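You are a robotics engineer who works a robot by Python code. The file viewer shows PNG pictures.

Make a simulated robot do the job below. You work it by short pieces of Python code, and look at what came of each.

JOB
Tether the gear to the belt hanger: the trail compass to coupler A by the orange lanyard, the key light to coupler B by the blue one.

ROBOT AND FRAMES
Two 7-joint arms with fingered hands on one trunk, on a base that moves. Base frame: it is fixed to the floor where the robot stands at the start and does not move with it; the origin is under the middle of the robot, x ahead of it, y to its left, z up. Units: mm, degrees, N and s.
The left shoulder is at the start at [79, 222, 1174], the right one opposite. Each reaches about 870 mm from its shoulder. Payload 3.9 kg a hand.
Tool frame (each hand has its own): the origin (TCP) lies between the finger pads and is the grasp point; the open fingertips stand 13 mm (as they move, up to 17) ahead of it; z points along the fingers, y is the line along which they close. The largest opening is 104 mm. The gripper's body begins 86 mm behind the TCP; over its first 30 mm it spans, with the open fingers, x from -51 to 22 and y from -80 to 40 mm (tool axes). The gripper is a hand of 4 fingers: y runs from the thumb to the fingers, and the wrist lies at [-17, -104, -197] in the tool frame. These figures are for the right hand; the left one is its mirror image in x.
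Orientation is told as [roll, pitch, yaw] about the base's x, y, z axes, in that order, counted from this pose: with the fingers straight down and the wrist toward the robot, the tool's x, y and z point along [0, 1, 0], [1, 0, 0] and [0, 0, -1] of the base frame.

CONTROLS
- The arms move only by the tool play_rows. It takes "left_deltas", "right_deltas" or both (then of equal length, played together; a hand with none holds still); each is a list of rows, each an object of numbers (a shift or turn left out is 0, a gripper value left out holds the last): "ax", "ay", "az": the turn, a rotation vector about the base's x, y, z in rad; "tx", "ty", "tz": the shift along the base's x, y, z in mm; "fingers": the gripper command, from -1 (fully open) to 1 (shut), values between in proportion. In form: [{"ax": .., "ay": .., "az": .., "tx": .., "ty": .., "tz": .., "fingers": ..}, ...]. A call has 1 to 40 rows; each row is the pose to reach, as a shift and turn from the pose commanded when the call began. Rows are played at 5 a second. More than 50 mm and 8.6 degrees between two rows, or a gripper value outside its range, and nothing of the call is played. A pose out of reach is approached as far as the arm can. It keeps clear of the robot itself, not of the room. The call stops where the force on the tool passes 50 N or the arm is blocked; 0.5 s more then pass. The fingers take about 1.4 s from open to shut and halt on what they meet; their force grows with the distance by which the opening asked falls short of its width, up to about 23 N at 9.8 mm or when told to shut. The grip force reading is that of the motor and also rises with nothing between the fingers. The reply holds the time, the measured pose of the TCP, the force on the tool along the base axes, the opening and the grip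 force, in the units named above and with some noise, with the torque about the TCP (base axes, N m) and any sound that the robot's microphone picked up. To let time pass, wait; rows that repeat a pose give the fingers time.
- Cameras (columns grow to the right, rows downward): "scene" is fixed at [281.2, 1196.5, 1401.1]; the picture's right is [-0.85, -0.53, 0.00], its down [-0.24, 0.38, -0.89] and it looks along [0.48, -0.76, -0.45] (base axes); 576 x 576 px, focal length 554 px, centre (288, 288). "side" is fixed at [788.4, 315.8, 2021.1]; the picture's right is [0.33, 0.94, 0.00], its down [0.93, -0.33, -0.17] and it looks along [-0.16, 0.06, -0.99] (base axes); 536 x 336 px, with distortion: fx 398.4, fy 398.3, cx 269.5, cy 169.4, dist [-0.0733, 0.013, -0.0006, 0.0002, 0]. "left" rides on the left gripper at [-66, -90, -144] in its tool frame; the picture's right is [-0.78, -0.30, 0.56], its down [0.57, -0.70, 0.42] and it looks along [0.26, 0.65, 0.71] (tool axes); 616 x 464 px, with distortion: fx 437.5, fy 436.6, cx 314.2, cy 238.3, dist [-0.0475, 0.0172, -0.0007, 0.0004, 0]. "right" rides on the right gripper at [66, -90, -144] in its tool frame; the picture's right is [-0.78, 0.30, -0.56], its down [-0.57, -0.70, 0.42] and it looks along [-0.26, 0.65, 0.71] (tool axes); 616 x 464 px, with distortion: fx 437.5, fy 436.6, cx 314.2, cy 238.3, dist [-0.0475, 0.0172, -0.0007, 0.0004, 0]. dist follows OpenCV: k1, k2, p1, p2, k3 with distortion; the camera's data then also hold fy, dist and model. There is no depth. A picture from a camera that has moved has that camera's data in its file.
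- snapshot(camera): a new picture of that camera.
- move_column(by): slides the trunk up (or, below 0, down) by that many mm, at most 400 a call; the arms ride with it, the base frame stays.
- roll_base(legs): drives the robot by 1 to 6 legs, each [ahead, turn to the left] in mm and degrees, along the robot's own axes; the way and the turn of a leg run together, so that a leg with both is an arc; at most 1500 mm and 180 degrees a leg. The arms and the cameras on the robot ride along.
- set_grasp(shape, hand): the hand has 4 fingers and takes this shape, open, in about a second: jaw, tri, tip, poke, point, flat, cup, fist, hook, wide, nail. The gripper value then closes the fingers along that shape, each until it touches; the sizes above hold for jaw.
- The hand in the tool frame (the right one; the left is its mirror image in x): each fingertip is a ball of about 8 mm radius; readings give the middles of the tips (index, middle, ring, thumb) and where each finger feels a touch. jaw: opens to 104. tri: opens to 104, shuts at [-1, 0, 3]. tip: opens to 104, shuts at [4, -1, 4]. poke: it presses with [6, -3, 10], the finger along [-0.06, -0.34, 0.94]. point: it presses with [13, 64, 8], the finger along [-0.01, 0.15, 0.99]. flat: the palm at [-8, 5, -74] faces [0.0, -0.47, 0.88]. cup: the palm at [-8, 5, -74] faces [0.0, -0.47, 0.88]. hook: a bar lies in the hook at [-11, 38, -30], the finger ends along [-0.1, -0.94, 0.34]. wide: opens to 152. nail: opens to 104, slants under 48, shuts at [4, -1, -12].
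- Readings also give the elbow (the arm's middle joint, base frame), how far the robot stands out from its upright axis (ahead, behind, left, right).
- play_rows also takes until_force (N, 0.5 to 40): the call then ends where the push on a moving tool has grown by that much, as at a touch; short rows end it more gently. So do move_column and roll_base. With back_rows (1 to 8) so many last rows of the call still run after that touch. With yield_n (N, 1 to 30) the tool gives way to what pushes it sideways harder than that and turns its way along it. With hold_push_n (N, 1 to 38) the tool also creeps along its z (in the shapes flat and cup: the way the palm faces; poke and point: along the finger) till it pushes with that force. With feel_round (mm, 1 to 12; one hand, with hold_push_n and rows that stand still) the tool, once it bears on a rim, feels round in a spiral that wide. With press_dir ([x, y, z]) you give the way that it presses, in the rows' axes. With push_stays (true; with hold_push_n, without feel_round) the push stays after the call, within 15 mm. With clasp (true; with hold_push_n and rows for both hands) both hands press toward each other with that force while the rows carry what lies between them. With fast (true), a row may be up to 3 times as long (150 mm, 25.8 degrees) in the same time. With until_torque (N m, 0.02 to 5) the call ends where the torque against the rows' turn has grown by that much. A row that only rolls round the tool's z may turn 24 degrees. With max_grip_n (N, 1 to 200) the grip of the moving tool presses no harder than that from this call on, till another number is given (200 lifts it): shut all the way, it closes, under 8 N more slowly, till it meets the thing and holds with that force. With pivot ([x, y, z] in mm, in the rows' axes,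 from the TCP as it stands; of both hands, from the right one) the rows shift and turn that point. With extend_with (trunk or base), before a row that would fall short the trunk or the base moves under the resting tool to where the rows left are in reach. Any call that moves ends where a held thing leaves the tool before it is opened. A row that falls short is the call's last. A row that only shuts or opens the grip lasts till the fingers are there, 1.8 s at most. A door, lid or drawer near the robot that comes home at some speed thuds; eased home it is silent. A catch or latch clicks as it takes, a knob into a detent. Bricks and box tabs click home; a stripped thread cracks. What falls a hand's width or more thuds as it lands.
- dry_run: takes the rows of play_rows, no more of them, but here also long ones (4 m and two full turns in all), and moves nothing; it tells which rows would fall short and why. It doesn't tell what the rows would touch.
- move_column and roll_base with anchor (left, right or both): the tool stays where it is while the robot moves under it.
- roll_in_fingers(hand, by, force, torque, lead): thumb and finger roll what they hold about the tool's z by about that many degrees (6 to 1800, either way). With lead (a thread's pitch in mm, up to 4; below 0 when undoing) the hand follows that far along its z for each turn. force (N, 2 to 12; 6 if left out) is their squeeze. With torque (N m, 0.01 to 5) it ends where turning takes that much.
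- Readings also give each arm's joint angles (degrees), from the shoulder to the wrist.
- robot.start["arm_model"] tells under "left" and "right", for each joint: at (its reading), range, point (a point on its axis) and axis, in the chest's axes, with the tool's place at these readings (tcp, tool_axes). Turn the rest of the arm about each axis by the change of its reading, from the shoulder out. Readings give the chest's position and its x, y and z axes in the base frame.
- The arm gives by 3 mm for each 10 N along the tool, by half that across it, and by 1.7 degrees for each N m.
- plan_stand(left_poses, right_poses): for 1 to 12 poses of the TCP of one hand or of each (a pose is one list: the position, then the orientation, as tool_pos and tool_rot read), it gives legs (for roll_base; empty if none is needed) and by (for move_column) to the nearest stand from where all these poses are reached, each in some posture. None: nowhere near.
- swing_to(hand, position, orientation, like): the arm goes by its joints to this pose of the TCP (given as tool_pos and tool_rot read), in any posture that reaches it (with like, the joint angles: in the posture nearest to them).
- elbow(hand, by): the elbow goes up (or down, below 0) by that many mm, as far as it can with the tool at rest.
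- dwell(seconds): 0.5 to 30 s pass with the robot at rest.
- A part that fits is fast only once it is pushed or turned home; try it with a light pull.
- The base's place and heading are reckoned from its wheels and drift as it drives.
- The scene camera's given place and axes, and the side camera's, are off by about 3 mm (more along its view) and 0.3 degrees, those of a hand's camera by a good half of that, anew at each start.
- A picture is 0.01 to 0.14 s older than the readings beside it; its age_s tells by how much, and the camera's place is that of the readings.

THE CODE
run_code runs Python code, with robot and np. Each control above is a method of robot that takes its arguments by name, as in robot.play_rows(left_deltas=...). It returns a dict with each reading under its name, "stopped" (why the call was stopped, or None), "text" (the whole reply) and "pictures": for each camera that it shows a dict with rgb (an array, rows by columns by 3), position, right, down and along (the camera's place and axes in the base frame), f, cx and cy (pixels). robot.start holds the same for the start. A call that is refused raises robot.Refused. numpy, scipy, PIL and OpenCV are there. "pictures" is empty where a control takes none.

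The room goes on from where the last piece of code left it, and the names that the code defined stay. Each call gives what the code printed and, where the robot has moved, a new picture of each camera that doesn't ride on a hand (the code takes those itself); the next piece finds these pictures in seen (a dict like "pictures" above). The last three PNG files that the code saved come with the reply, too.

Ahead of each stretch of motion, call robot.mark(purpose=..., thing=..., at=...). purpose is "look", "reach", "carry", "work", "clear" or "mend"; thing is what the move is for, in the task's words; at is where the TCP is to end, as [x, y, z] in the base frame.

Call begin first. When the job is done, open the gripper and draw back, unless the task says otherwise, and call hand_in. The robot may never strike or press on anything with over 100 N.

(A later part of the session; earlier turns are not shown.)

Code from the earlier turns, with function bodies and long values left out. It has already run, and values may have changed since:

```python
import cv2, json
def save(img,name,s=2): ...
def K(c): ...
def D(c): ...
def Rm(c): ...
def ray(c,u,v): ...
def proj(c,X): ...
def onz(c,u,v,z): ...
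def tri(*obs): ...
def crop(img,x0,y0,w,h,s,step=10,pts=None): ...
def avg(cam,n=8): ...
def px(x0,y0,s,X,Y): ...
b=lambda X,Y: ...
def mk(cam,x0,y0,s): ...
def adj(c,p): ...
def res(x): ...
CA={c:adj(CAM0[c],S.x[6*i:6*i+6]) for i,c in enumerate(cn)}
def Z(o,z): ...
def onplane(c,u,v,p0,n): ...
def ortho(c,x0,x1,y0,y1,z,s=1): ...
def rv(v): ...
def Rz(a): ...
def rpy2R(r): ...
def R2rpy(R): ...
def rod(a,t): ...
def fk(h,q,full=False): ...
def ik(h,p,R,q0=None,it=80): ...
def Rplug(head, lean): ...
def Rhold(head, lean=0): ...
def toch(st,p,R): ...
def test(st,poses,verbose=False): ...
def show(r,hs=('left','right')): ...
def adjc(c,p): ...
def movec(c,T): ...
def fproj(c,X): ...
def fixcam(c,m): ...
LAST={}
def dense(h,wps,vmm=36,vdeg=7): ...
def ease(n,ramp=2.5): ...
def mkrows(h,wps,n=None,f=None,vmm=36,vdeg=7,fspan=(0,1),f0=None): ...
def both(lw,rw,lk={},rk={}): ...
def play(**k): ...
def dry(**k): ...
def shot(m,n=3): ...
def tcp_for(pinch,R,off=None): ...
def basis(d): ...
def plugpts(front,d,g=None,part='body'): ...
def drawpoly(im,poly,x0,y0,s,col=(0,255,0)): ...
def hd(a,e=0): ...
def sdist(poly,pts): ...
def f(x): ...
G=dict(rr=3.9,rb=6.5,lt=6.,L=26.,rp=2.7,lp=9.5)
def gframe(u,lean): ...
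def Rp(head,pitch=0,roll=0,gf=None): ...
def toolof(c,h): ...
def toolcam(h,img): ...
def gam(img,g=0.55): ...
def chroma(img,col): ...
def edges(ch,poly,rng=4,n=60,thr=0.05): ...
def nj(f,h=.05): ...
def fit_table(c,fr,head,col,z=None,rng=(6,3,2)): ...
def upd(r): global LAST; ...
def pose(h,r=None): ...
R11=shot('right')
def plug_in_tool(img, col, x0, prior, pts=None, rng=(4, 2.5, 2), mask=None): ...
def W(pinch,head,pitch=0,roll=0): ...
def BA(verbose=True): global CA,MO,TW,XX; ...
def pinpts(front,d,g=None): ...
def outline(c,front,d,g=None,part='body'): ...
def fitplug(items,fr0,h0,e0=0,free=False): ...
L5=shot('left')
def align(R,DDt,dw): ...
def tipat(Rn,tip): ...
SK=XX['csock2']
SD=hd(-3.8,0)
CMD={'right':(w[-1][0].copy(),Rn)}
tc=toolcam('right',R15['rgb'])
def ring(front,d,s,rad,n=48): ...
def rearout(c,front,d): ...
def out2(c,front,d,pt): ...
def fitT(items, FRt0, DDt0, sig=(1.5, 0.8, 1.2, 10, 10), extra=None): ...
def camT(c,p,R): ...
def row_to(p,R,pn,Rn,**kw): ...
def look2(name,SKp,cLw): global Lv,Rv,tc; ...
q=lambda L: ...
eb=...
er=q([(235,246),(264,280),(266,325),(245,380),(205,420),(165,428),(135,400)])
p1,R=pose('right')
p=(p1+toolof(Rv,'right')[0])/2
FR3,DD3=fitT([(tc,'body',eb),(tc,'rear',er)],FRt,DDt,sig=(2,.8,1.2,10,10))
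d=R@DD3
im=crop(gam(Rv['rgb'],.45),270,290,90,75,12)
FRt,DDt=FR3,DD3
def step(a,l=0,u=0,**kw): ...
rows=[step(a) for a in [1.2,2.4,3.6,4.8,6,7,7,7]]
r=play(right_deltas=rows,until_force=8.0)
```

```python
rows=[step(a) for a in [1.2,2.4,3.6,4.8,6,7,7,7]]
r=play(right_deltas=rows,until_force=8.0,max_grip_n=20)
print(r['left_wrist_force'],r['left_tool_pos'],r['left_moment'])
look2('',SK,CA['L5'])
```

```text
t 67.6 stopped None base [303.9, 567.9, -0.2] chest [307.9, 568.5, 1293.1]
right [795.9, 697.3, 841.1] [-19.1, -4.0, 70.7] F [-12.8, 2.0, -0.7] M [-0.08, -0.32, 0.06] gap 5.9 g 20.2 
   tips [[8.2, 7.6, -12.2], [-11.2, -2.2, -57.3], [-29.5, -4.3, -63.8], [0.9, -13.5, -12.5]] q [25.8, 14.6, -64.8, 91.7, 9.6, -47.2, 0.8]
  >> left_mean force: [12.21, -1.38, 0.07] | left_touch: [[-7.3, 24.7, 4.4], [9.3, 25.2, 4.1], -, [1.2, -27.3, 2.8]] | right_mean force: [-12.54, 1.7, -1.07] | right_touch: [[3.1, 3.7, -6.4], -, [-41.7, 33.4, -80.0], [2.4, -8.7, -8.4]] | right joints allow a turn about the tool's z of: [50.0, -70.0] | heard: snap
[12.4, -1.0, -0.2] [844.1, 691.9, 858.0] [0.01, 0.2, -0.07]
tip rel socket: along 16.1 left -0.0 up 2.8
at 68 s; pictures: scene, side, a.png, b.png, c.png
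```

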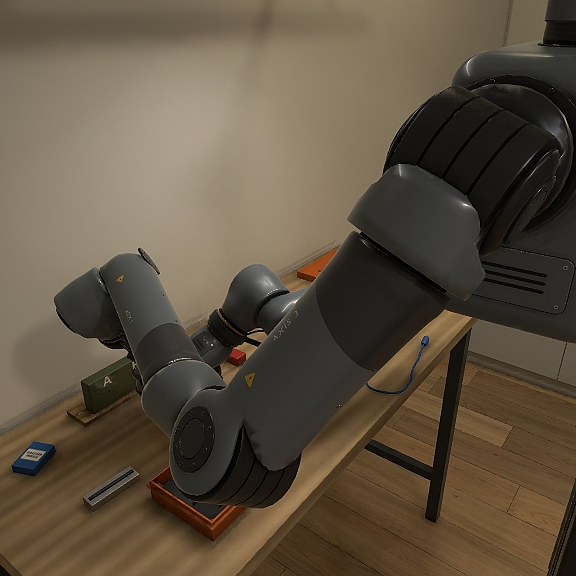

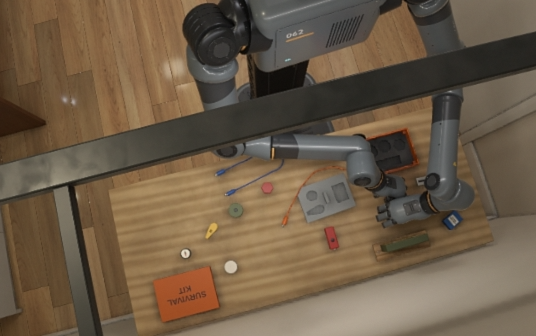

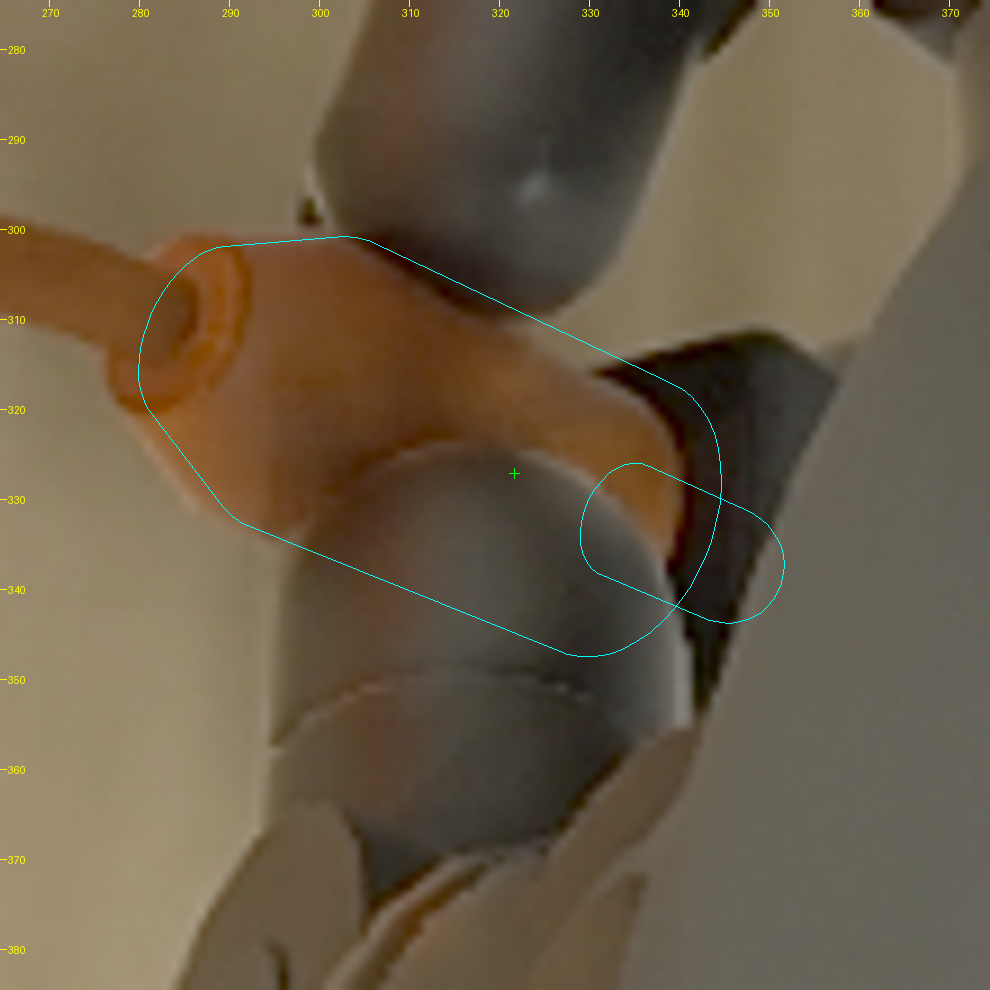

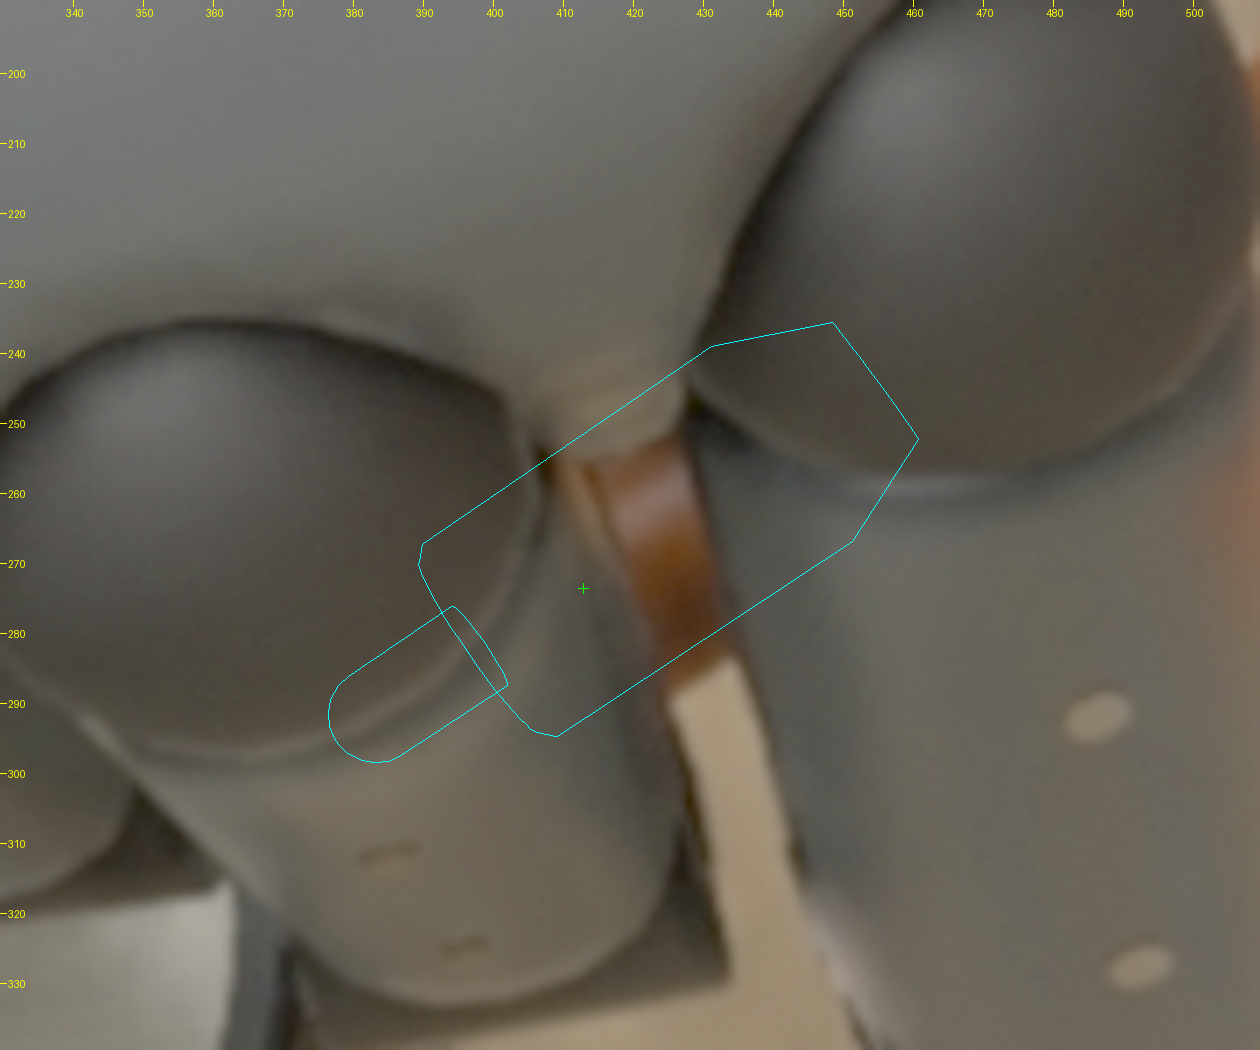

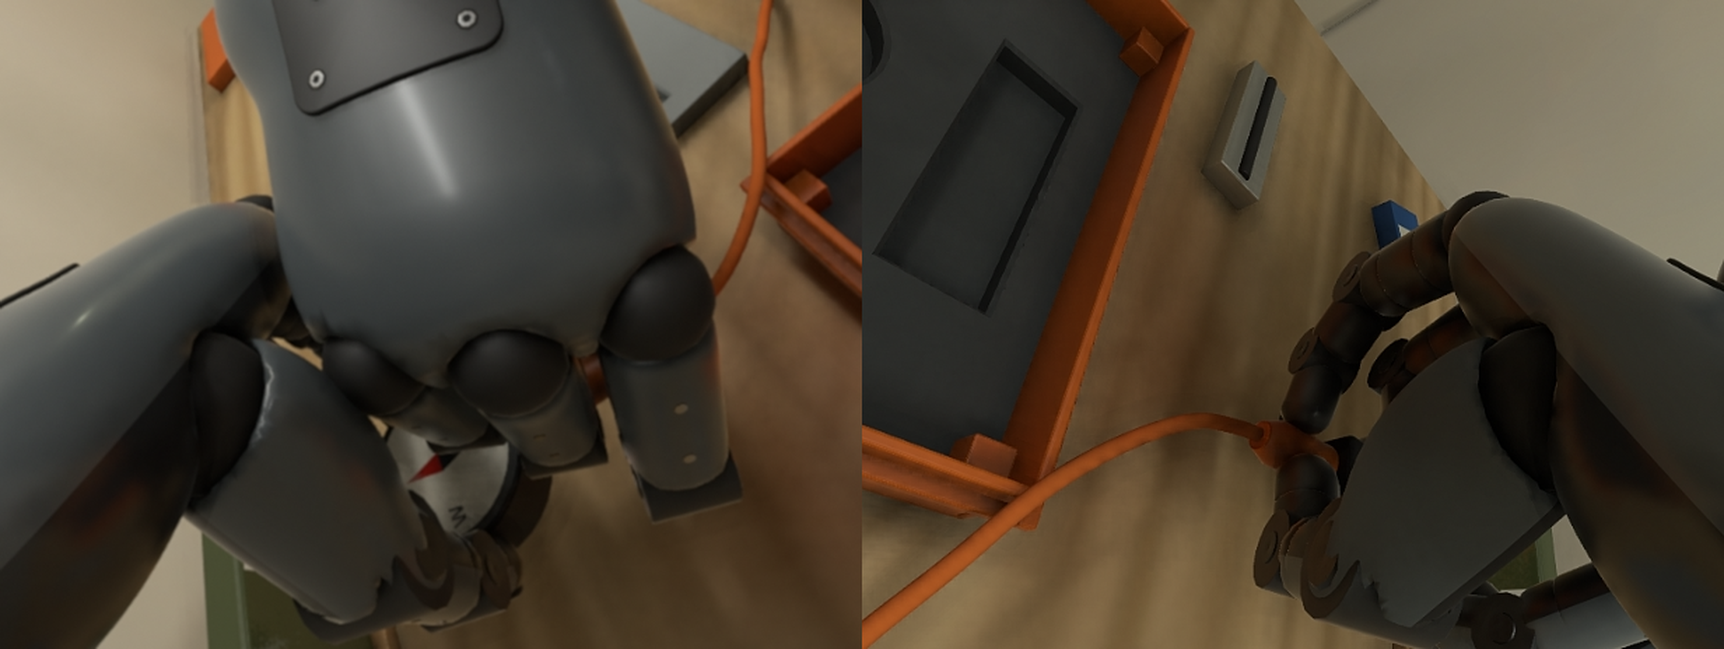

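```python
rows=[step(-a) for a in [3,6,9,11,12.5,13.5,13.5,13.5]]
r=play(right_deltas=rows)
print(r['left_wrist_force'],r['left_tool_pos'],r['left_moment'])
look2('',SK,CA['L5'])
```

```text
t 69.3 stopped None base [303.9, 567.9, -0.2] chest [308.0, 568.6, 1293.0]
right [789.3, 697.2, 842.0] [-18.7, -3.9, 70.4] F [0.4, -1.5, -0.2] M [0.02, 0.01, -0.03] gap 5.1 g 9.1 
   tips [[8.2, 7.6, -12.2], [-10.6, -2.0, -58.4], [-29.5, -4.3, -63.8], [0.1, -13.9, -13.0]] q [24.7, 14.9, -65.0, 93.0, 8.6, -48.0, 1.4]
  >> left_mean force: [-0.56, 0.94, -0.53] | left_touch: [[-9.1, 24.9, 4.6], [9.9, 24.0, 4.5], -, [-2.2, -26.6, 3.5]] | right_mean force: [0.62, -0.45, -0.14] | right_touch: [[4.4, 4.0, -6.9], -, -, [1.7, -7.5, -8.1]] | right joints allow a turn about the tool's z of: [50.0, -80.0]
[-0.5, 1.0, -1.7] [838.5, 692.3, 856.0] [-0.02, -0.02, -0.02]
tip rel socket: along 9.4 left -1.0 up 3.3
at 69 s; pictures: scene, side, a.png, b.png, c.png
```

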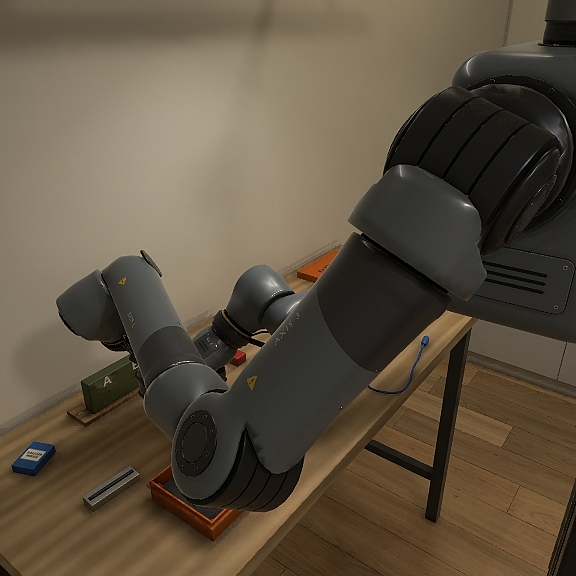

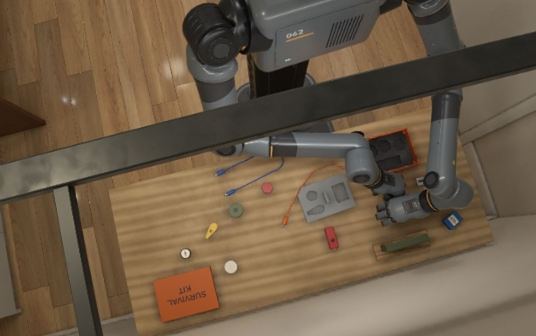

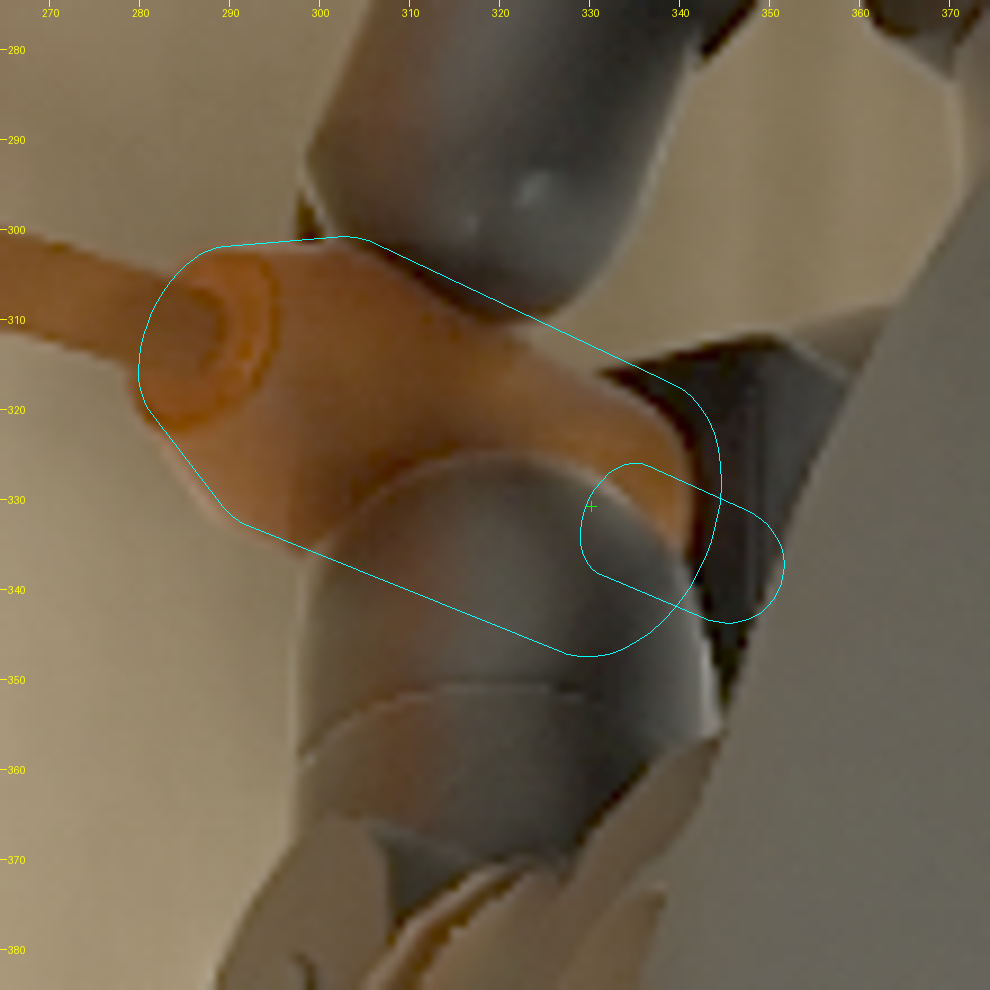

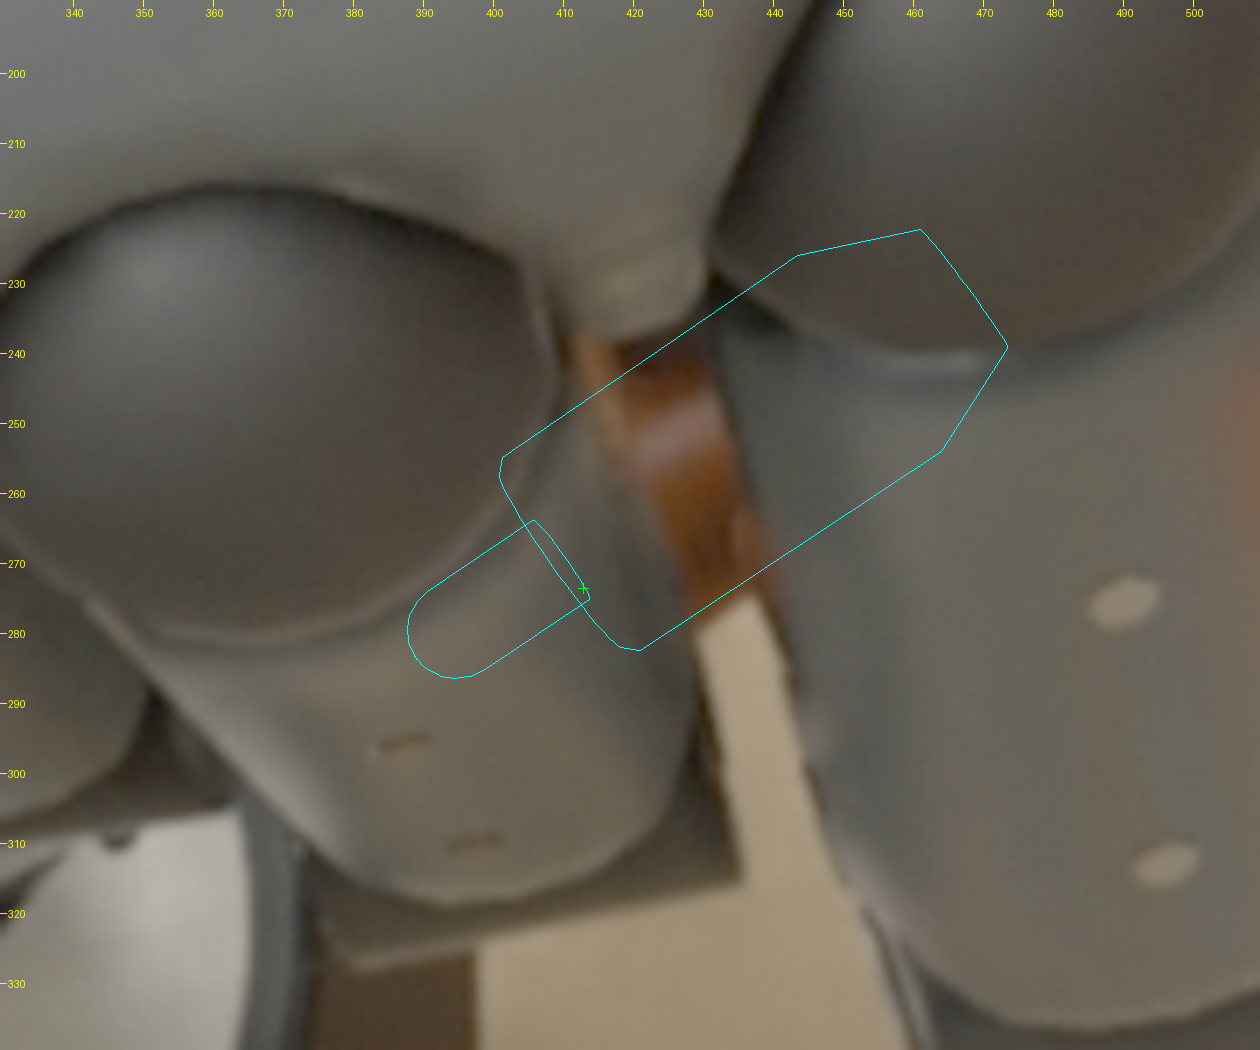

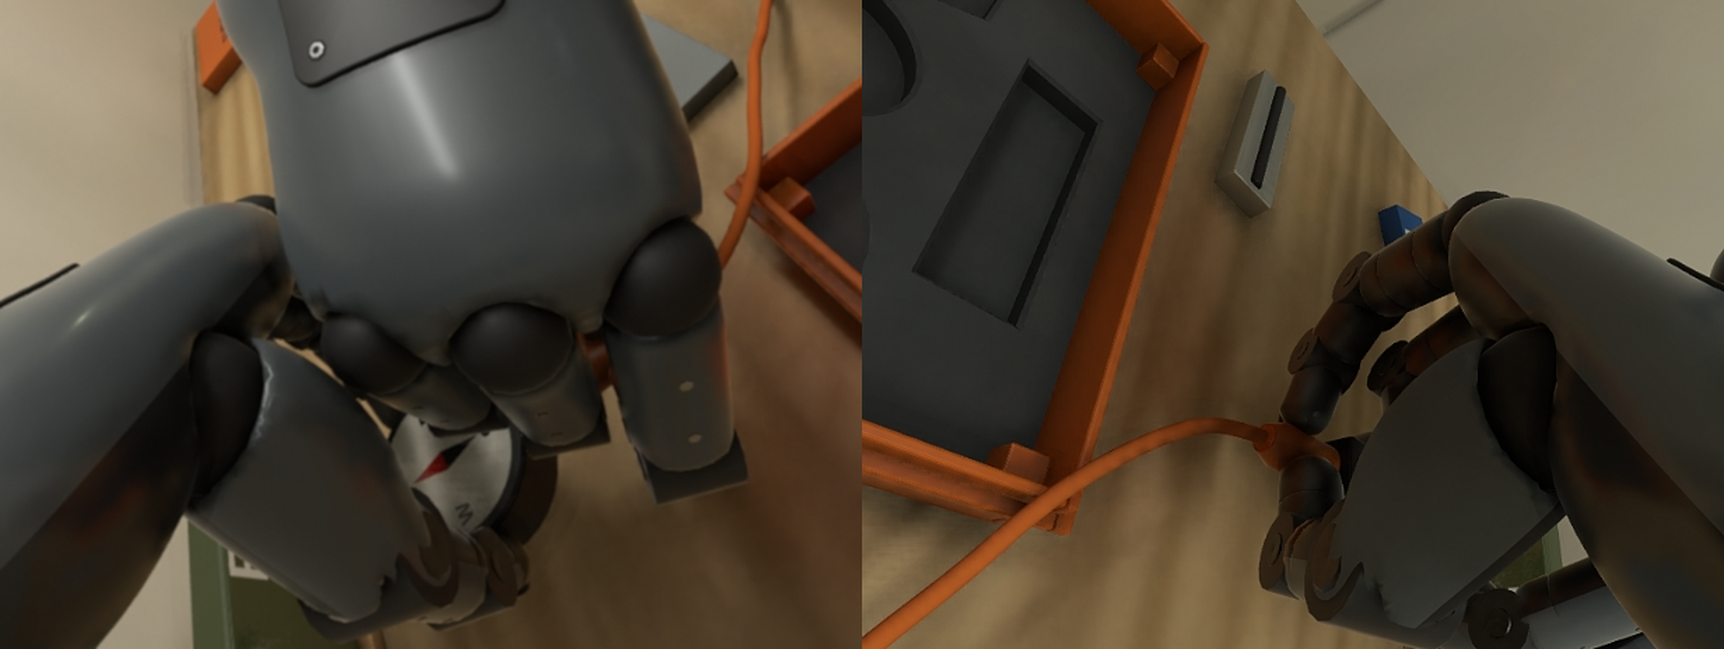

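```python
rows=[step(-a) for a in [1.5,3,4,4,4]]
r=play(right_deltas=rows,until_force=4.5)
print(r['left_wrist_force'],r['left_tool_pos'],r['left_moment'])
Rv=shot('right');crop(gam(Rv['rgb'],.5),265,275,110,110,6).save('a.png')
```

```text
t 70.7 stopped None base [303.9, 567.9, -0.2] chest [308.0, 568.5, 1293.0]
right [783.2, 697.5, 840.8] [-18.6, -3.9, 70.3] F [4.6, 0.0, -0.4] M [0.02, 0.01, 0.04] gap 1.7 g 20.0 
   tips [[8.4, 6.9, -11.6], [-11.3, -1.7, -57.3], [-29.5, -4.3, -63.8], [-2.4, -13.6, -12.3]] q [24.3, 15.0, -65.1, 93.6, 8.1, -48.3, 1.7]
  >> left_mean force: [-4.18, 1.05, -0.96] | left_touch: [[-8.6, 25.3, 4.1], [10.2, 23.7, 4.1], -, [-2.1, -27.1, 2.7]] | right_mean force: [4.2, -1.0, 0.11] | right_touch: [[4.3, 3.7, -6.7], -, -, [0.9, -9.0, -5.6]] | right joints allow a turn about the tool's z of: [50.0, -80.0]
[-4.0, 0.6, -1.1] [837.8, 692.2, 855.1] [0.01, 0.01, 0.01]
at 71 s; pictures: scene, side, a.png
```

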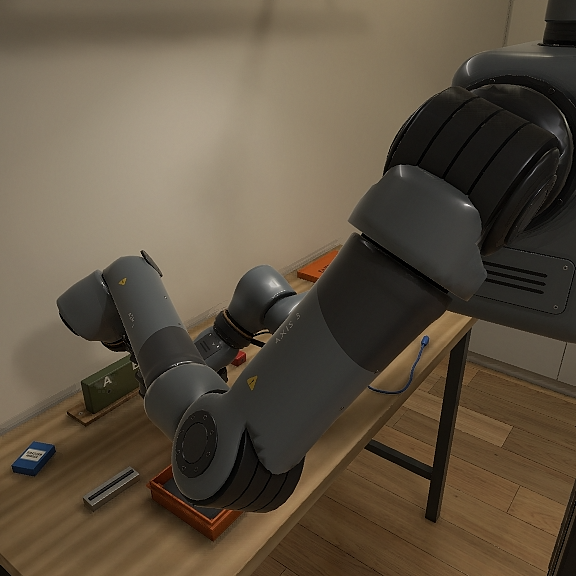

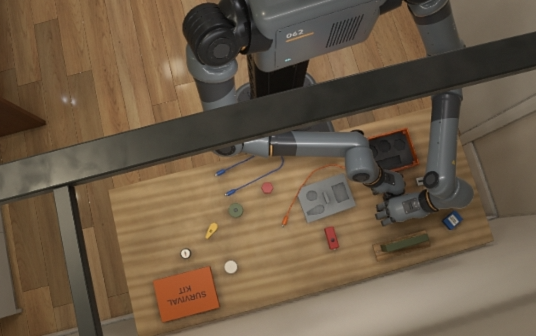

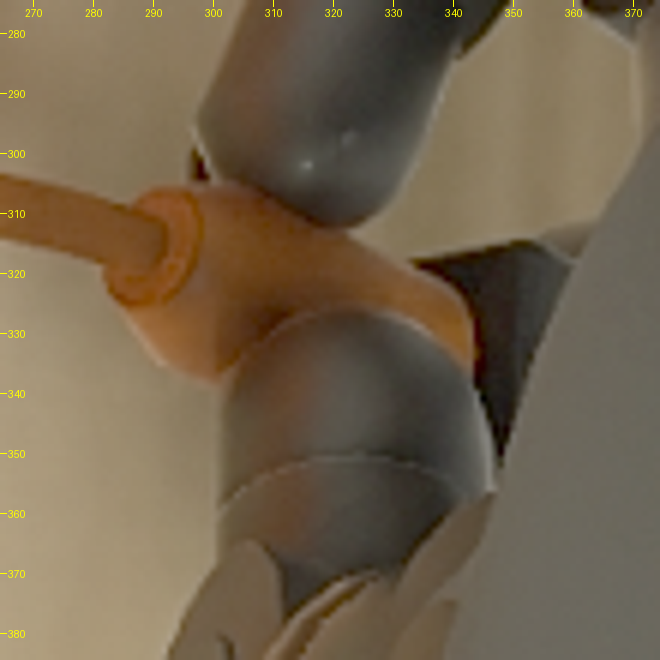

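```python
sdv=fixcam(shot('side'),'sd')
ortho(sdv,700,850,320,470,808,6).save('a.png')
def blob(c,col,near,z=808,rad=45):
    ch=chroma(c['rgb'],col);u0=fproj(c,[near[0],near[1],z])[0]
    m=(ch>(0.55 if col=='o' else 0.3)).astype('u1');m=cv2.morphologyEx(m,cv2.MORPH_OPEN,np.ones((3,3),'u1'))
    v,u=np.nonzero(m);P=np.array([onz(c,a,b,z) for a,b in zip(u,v) if np.hypot(a-u0[0],b-u0[1])<25]);P=P[np.linalg.norm(P[:,:2]-near[:2],axis=1)<rad]
    w,V=np.linalg.eigh(np.cov(P[:,:2].T));return P.mean(0),np.degrees(np.arctan2(V[1,1],V[0,1])),len(P)
print(blob(sdv,'o',np.array([765,390])))
PIN=np.array([4.5,-1.5,-12.3]);GF0=gframe([7.7,27.5,0.6],33)
def Rgr(head): return Rp(head,0,-3,GF0)
p,R=pose('right');pl,Rl=pose('left')
fe=blob(sdv,'o',np.array([765,390]))[0]
Rg=Rgr(-48)
rw=[(p+[-14,-3,22],R),(p+[-25,-50,70],R),(tcp_for([fe[0]-5,fe[1]+50,900],Rgr(-40)),Rgr(-40)),(tcp_for([fe[0],fe[1],856],Rg),Rg)]
rr=[dict(tx=1.,fingers=0.5)]+mkrows('right',rw,vmm=28,vdeg=6,f=0.55)
ll=[dict(tz=0.)]*4+mkrows('left',[(pl+[8,-.6,-37.7],Rl)],n=7)
ll+=[dict(ll[-1]),dict(ll[-1],fingers=-0.35)]
n=max(len(rr),len(ll));rr+=[rr[-1]]*(n-len(rr));ll+=[ll[-1]]*(n-len(ll))
dry(left_deltas=ll,right_deltas=rr)
```

```text
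(array([763.1, 390.2, 808. ]), np.float64(142.67628977608734), 18)
{'left_deltas': 16, 'right_deltas': 16} every row is in reach
left fingertips at the last pose, as now bent (base frame): [[835.0, 662.0, 814.0], [856.0, 661.0, 816.0], [876.0, 666.0, 822.0], [849.0, 725.0, 816.0]]
right fingertips at the last pose, as now bent (base frame): [[770.0, 397.0, 855.0], [752.0, 398.0, 903.0], [755.0, 385.0, 919.0], [755.0, 380.0, 860.0]]
at 71 s; pictures: scene, side, a.png
```

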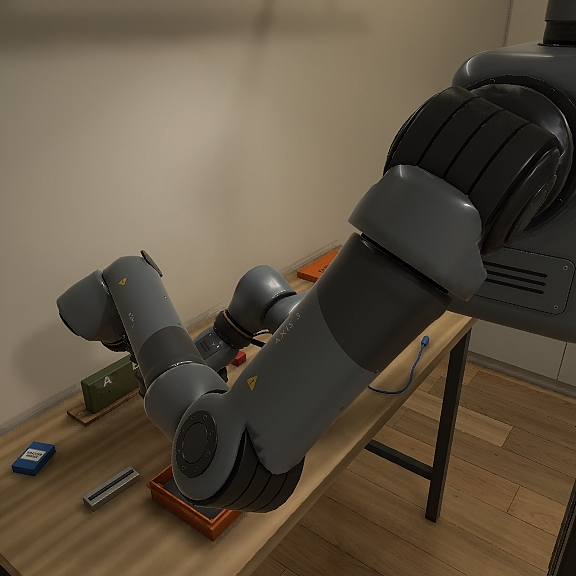

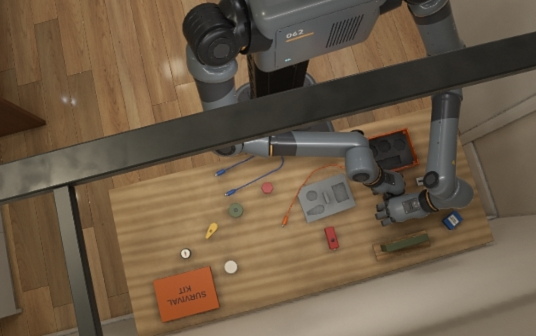

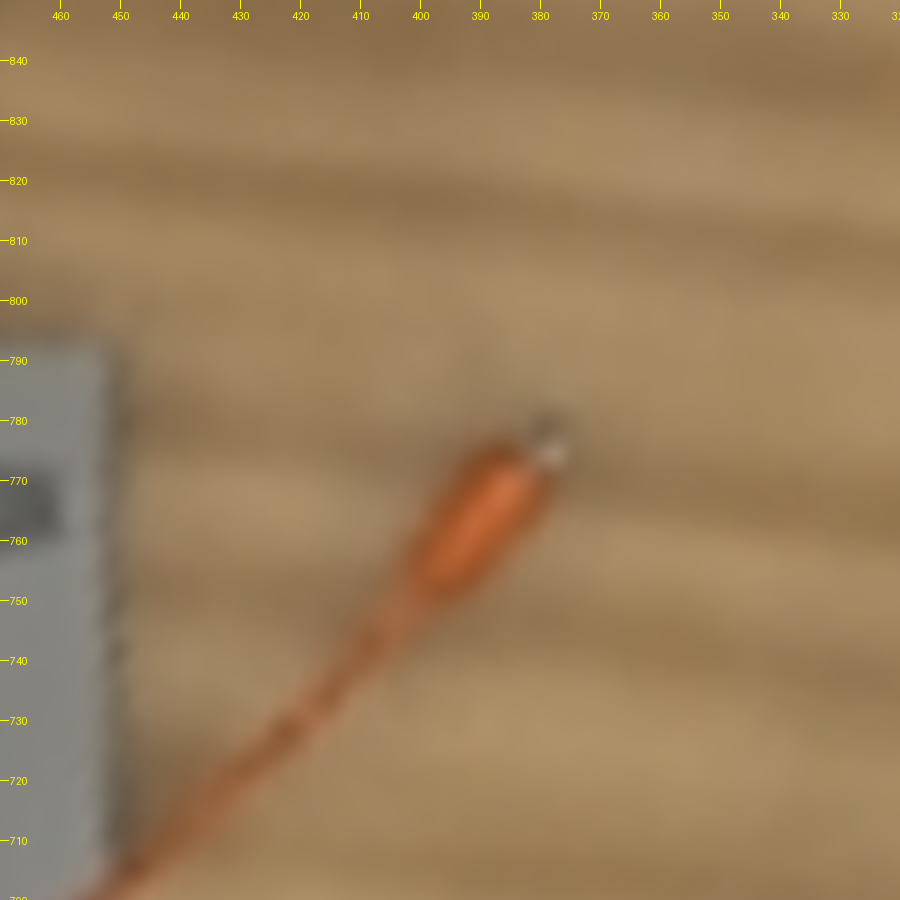

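```python
Rg=Rgr(-39)
rw=[(p+[-14,-3,22],R),(p+[-25,-50,70],R),(tcp_for([fe[0]-8,fe[1]+50,900],Rgr(-33)),Rgr(-33)),(tcp_for([fe[0],fe[1],850],Rg),Rg)]
rr=[dict(tx=1.,fingers=0.55)]+mkrows('right',rw,vmm=28,vdeg=6,f=0.55)
ll=[dict(tz=0.)]*4+mkrows('left',[(pl+[8,-.6,-37.7],Rl)],n=8)
ll+=[dict(ll[-1])]*2
n=max(len(rr),len(ll));rr+=[rr[-1]]*(n-len(rr));ll=[ll[0]]*(n-len(ll))+ll
robot.mark(purpose='carry',thing='trail compass',at=(pl+[8,-.6,-37.7]).round(0).tolist())
r=play(left_deltas=ll,right_deltas=rr)
R16=shot('right');L7=shot('left')
save(np.hstack([L7['rgb'],R16['rgb']]),'c.png',1.4)
crop(gam(L7['rgb'],.6),330,190,180,150,7).save('b.png')
```

```text
t 75.5 stopped None base [303.9, 567.9, -0.2] chest [309.3, 569.0, 1291.3]
left [847.7, 691.5, 818.4] [5.9, 0.2, -94.3] F [0.7, -0.2, 0.5] M [-0.01, 0.03, 0.04] gap 42.5 g 16.0 
   tips [[-10.0, 30.4, 3.5], [10.7, 30.1, 3.9], [30.6, 23.5, -0.3], [-1.5, -33.0, 2.8]] q [22.3, 27.6, -28.8, 85.6, 66.9, -72.6, -71.2]
right [770.8, 383.7, 844.3] [-33.4, -6.8, 38.5] F [-0.4, 0.8, -0.4] M [0.01, 0.01, 0.0] gap 24.1 g 0.1 
   tips [[9.0, 19.7, -11.8], [-10.7, -4.3, -46.2], [-30.1, -7.0, -53.9], [0.6, -19.8, -13.1]] q [-10.8, 40.4, -42.9, 113.8, -28.8, -43.1, 24.5]
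  >> left_touch: [[-9.4, 25.4, 4.3], [9.5, 25.2, 3.2], -, [-0.5, -26.1, 3.4]] | left joints allow a turn about the tool's z of: [140.0, -90.0] | right joints allow a turn about the tool's z of: [90.0, -270.0]
at 76 s; pictures: scene, side, c.png, b.png
```

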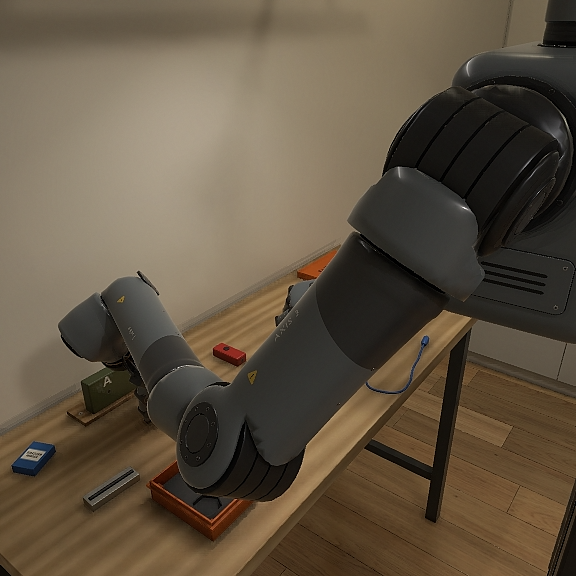

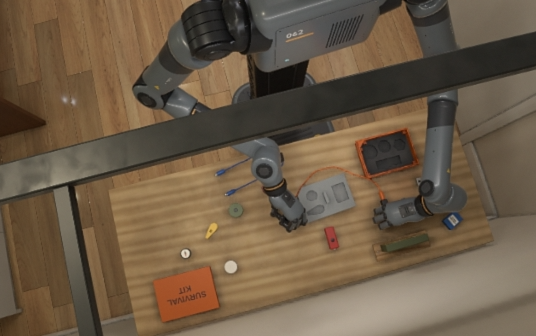

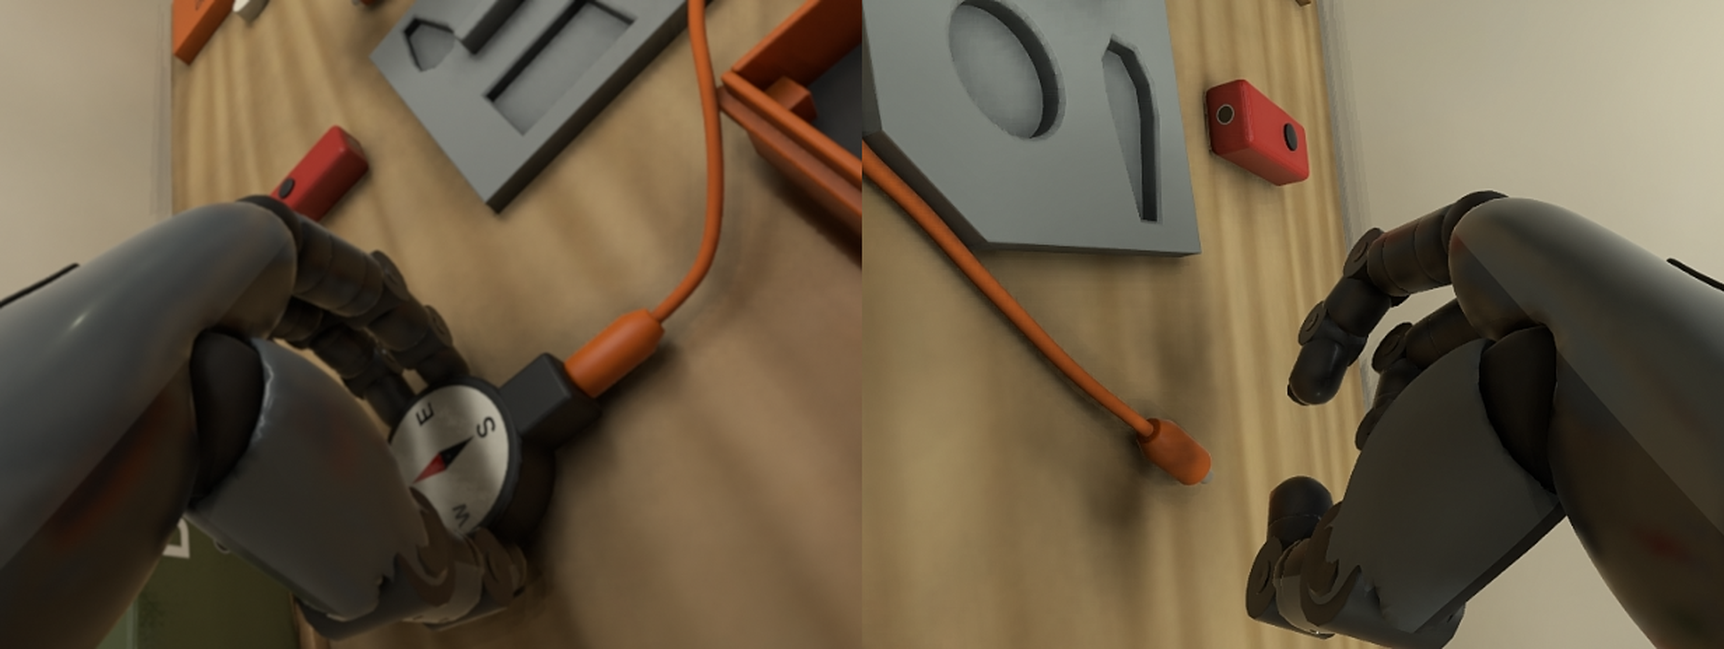

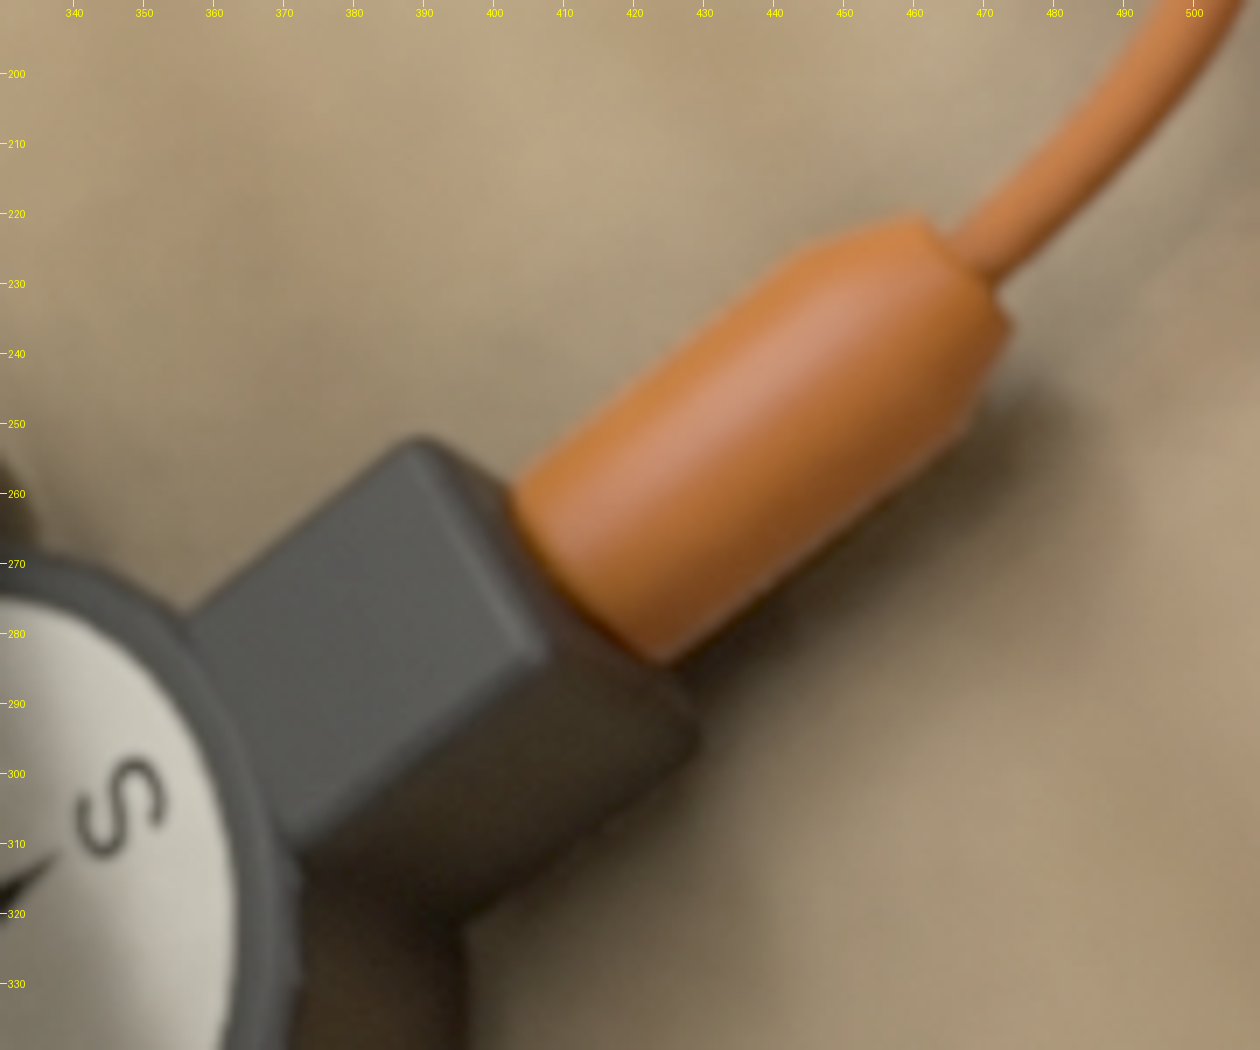

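```python
c=fixcam(R16,'right')
fr,h_,E,e=fit_table(c,fe+13*hd(-39),-39,'o',rng=(10,6,3,2));print(fr,h_,len(E),e)
im=crop(R16['rgb'],180,280,90,80,8,pts=E);drawpoly(im,outline(c,fr,hd(h_)),180,280,8,(0,255,255)).save('a.png')
FR,HH=fr,h_
# tucked finger corners in the right tool frame
pA,RA=toolof(adjc(CA['R13'],-MO['right']),'right');pB,RB=CMD['right']
c4,c5,c6=camT(CA['L4'],pA,RA),camT(CA['L5'],pA,RA),camT(CA['L5'],pB,RB)
f23=lambda X,Y:px(0,0,2.3,X,Y);f7=lambda X,Y:px(350,150,7,X,Y)
for nm,a4,a5,a6 in [('ring front',(445,27),(620,179),(168,906)),('ring rear',(557,6),(713,166),(552,826)),('mid front',(587,62),(744,214),(715,1001)),('mid rear',(702,42),(845,199),(1132,890))]:
    print(nm,tri((c4,)+f23(*a4),(c5,)+f23(*a5),(c6,)+f7(*a6)))
save(L5['rgb'][0:140,230:470],'b.png',6)
crop(gam(R11['rgb'],.5),290,120,170,230,5).save('c.png')
```

```text
[772.9 382.7 807.9] -40.3797279834531 56 0.4851065268780246
ring front (array([-40. ,  21.5, -28.9]), [0.3, 0.5, 0.5])
ring rear (array([-23.1,  23.3, -29.5]), [0.7, 0.5, 0.5])
mid front (array([-19.2,  30.8, -24.2]), [0.3, 0.4, 0.1])
mid rear (array([ -2.1,  31.3, -24.3]), [0.3, 0.3, 0.3])
at 76 s; pictures: a.png, b.png, c.png
```

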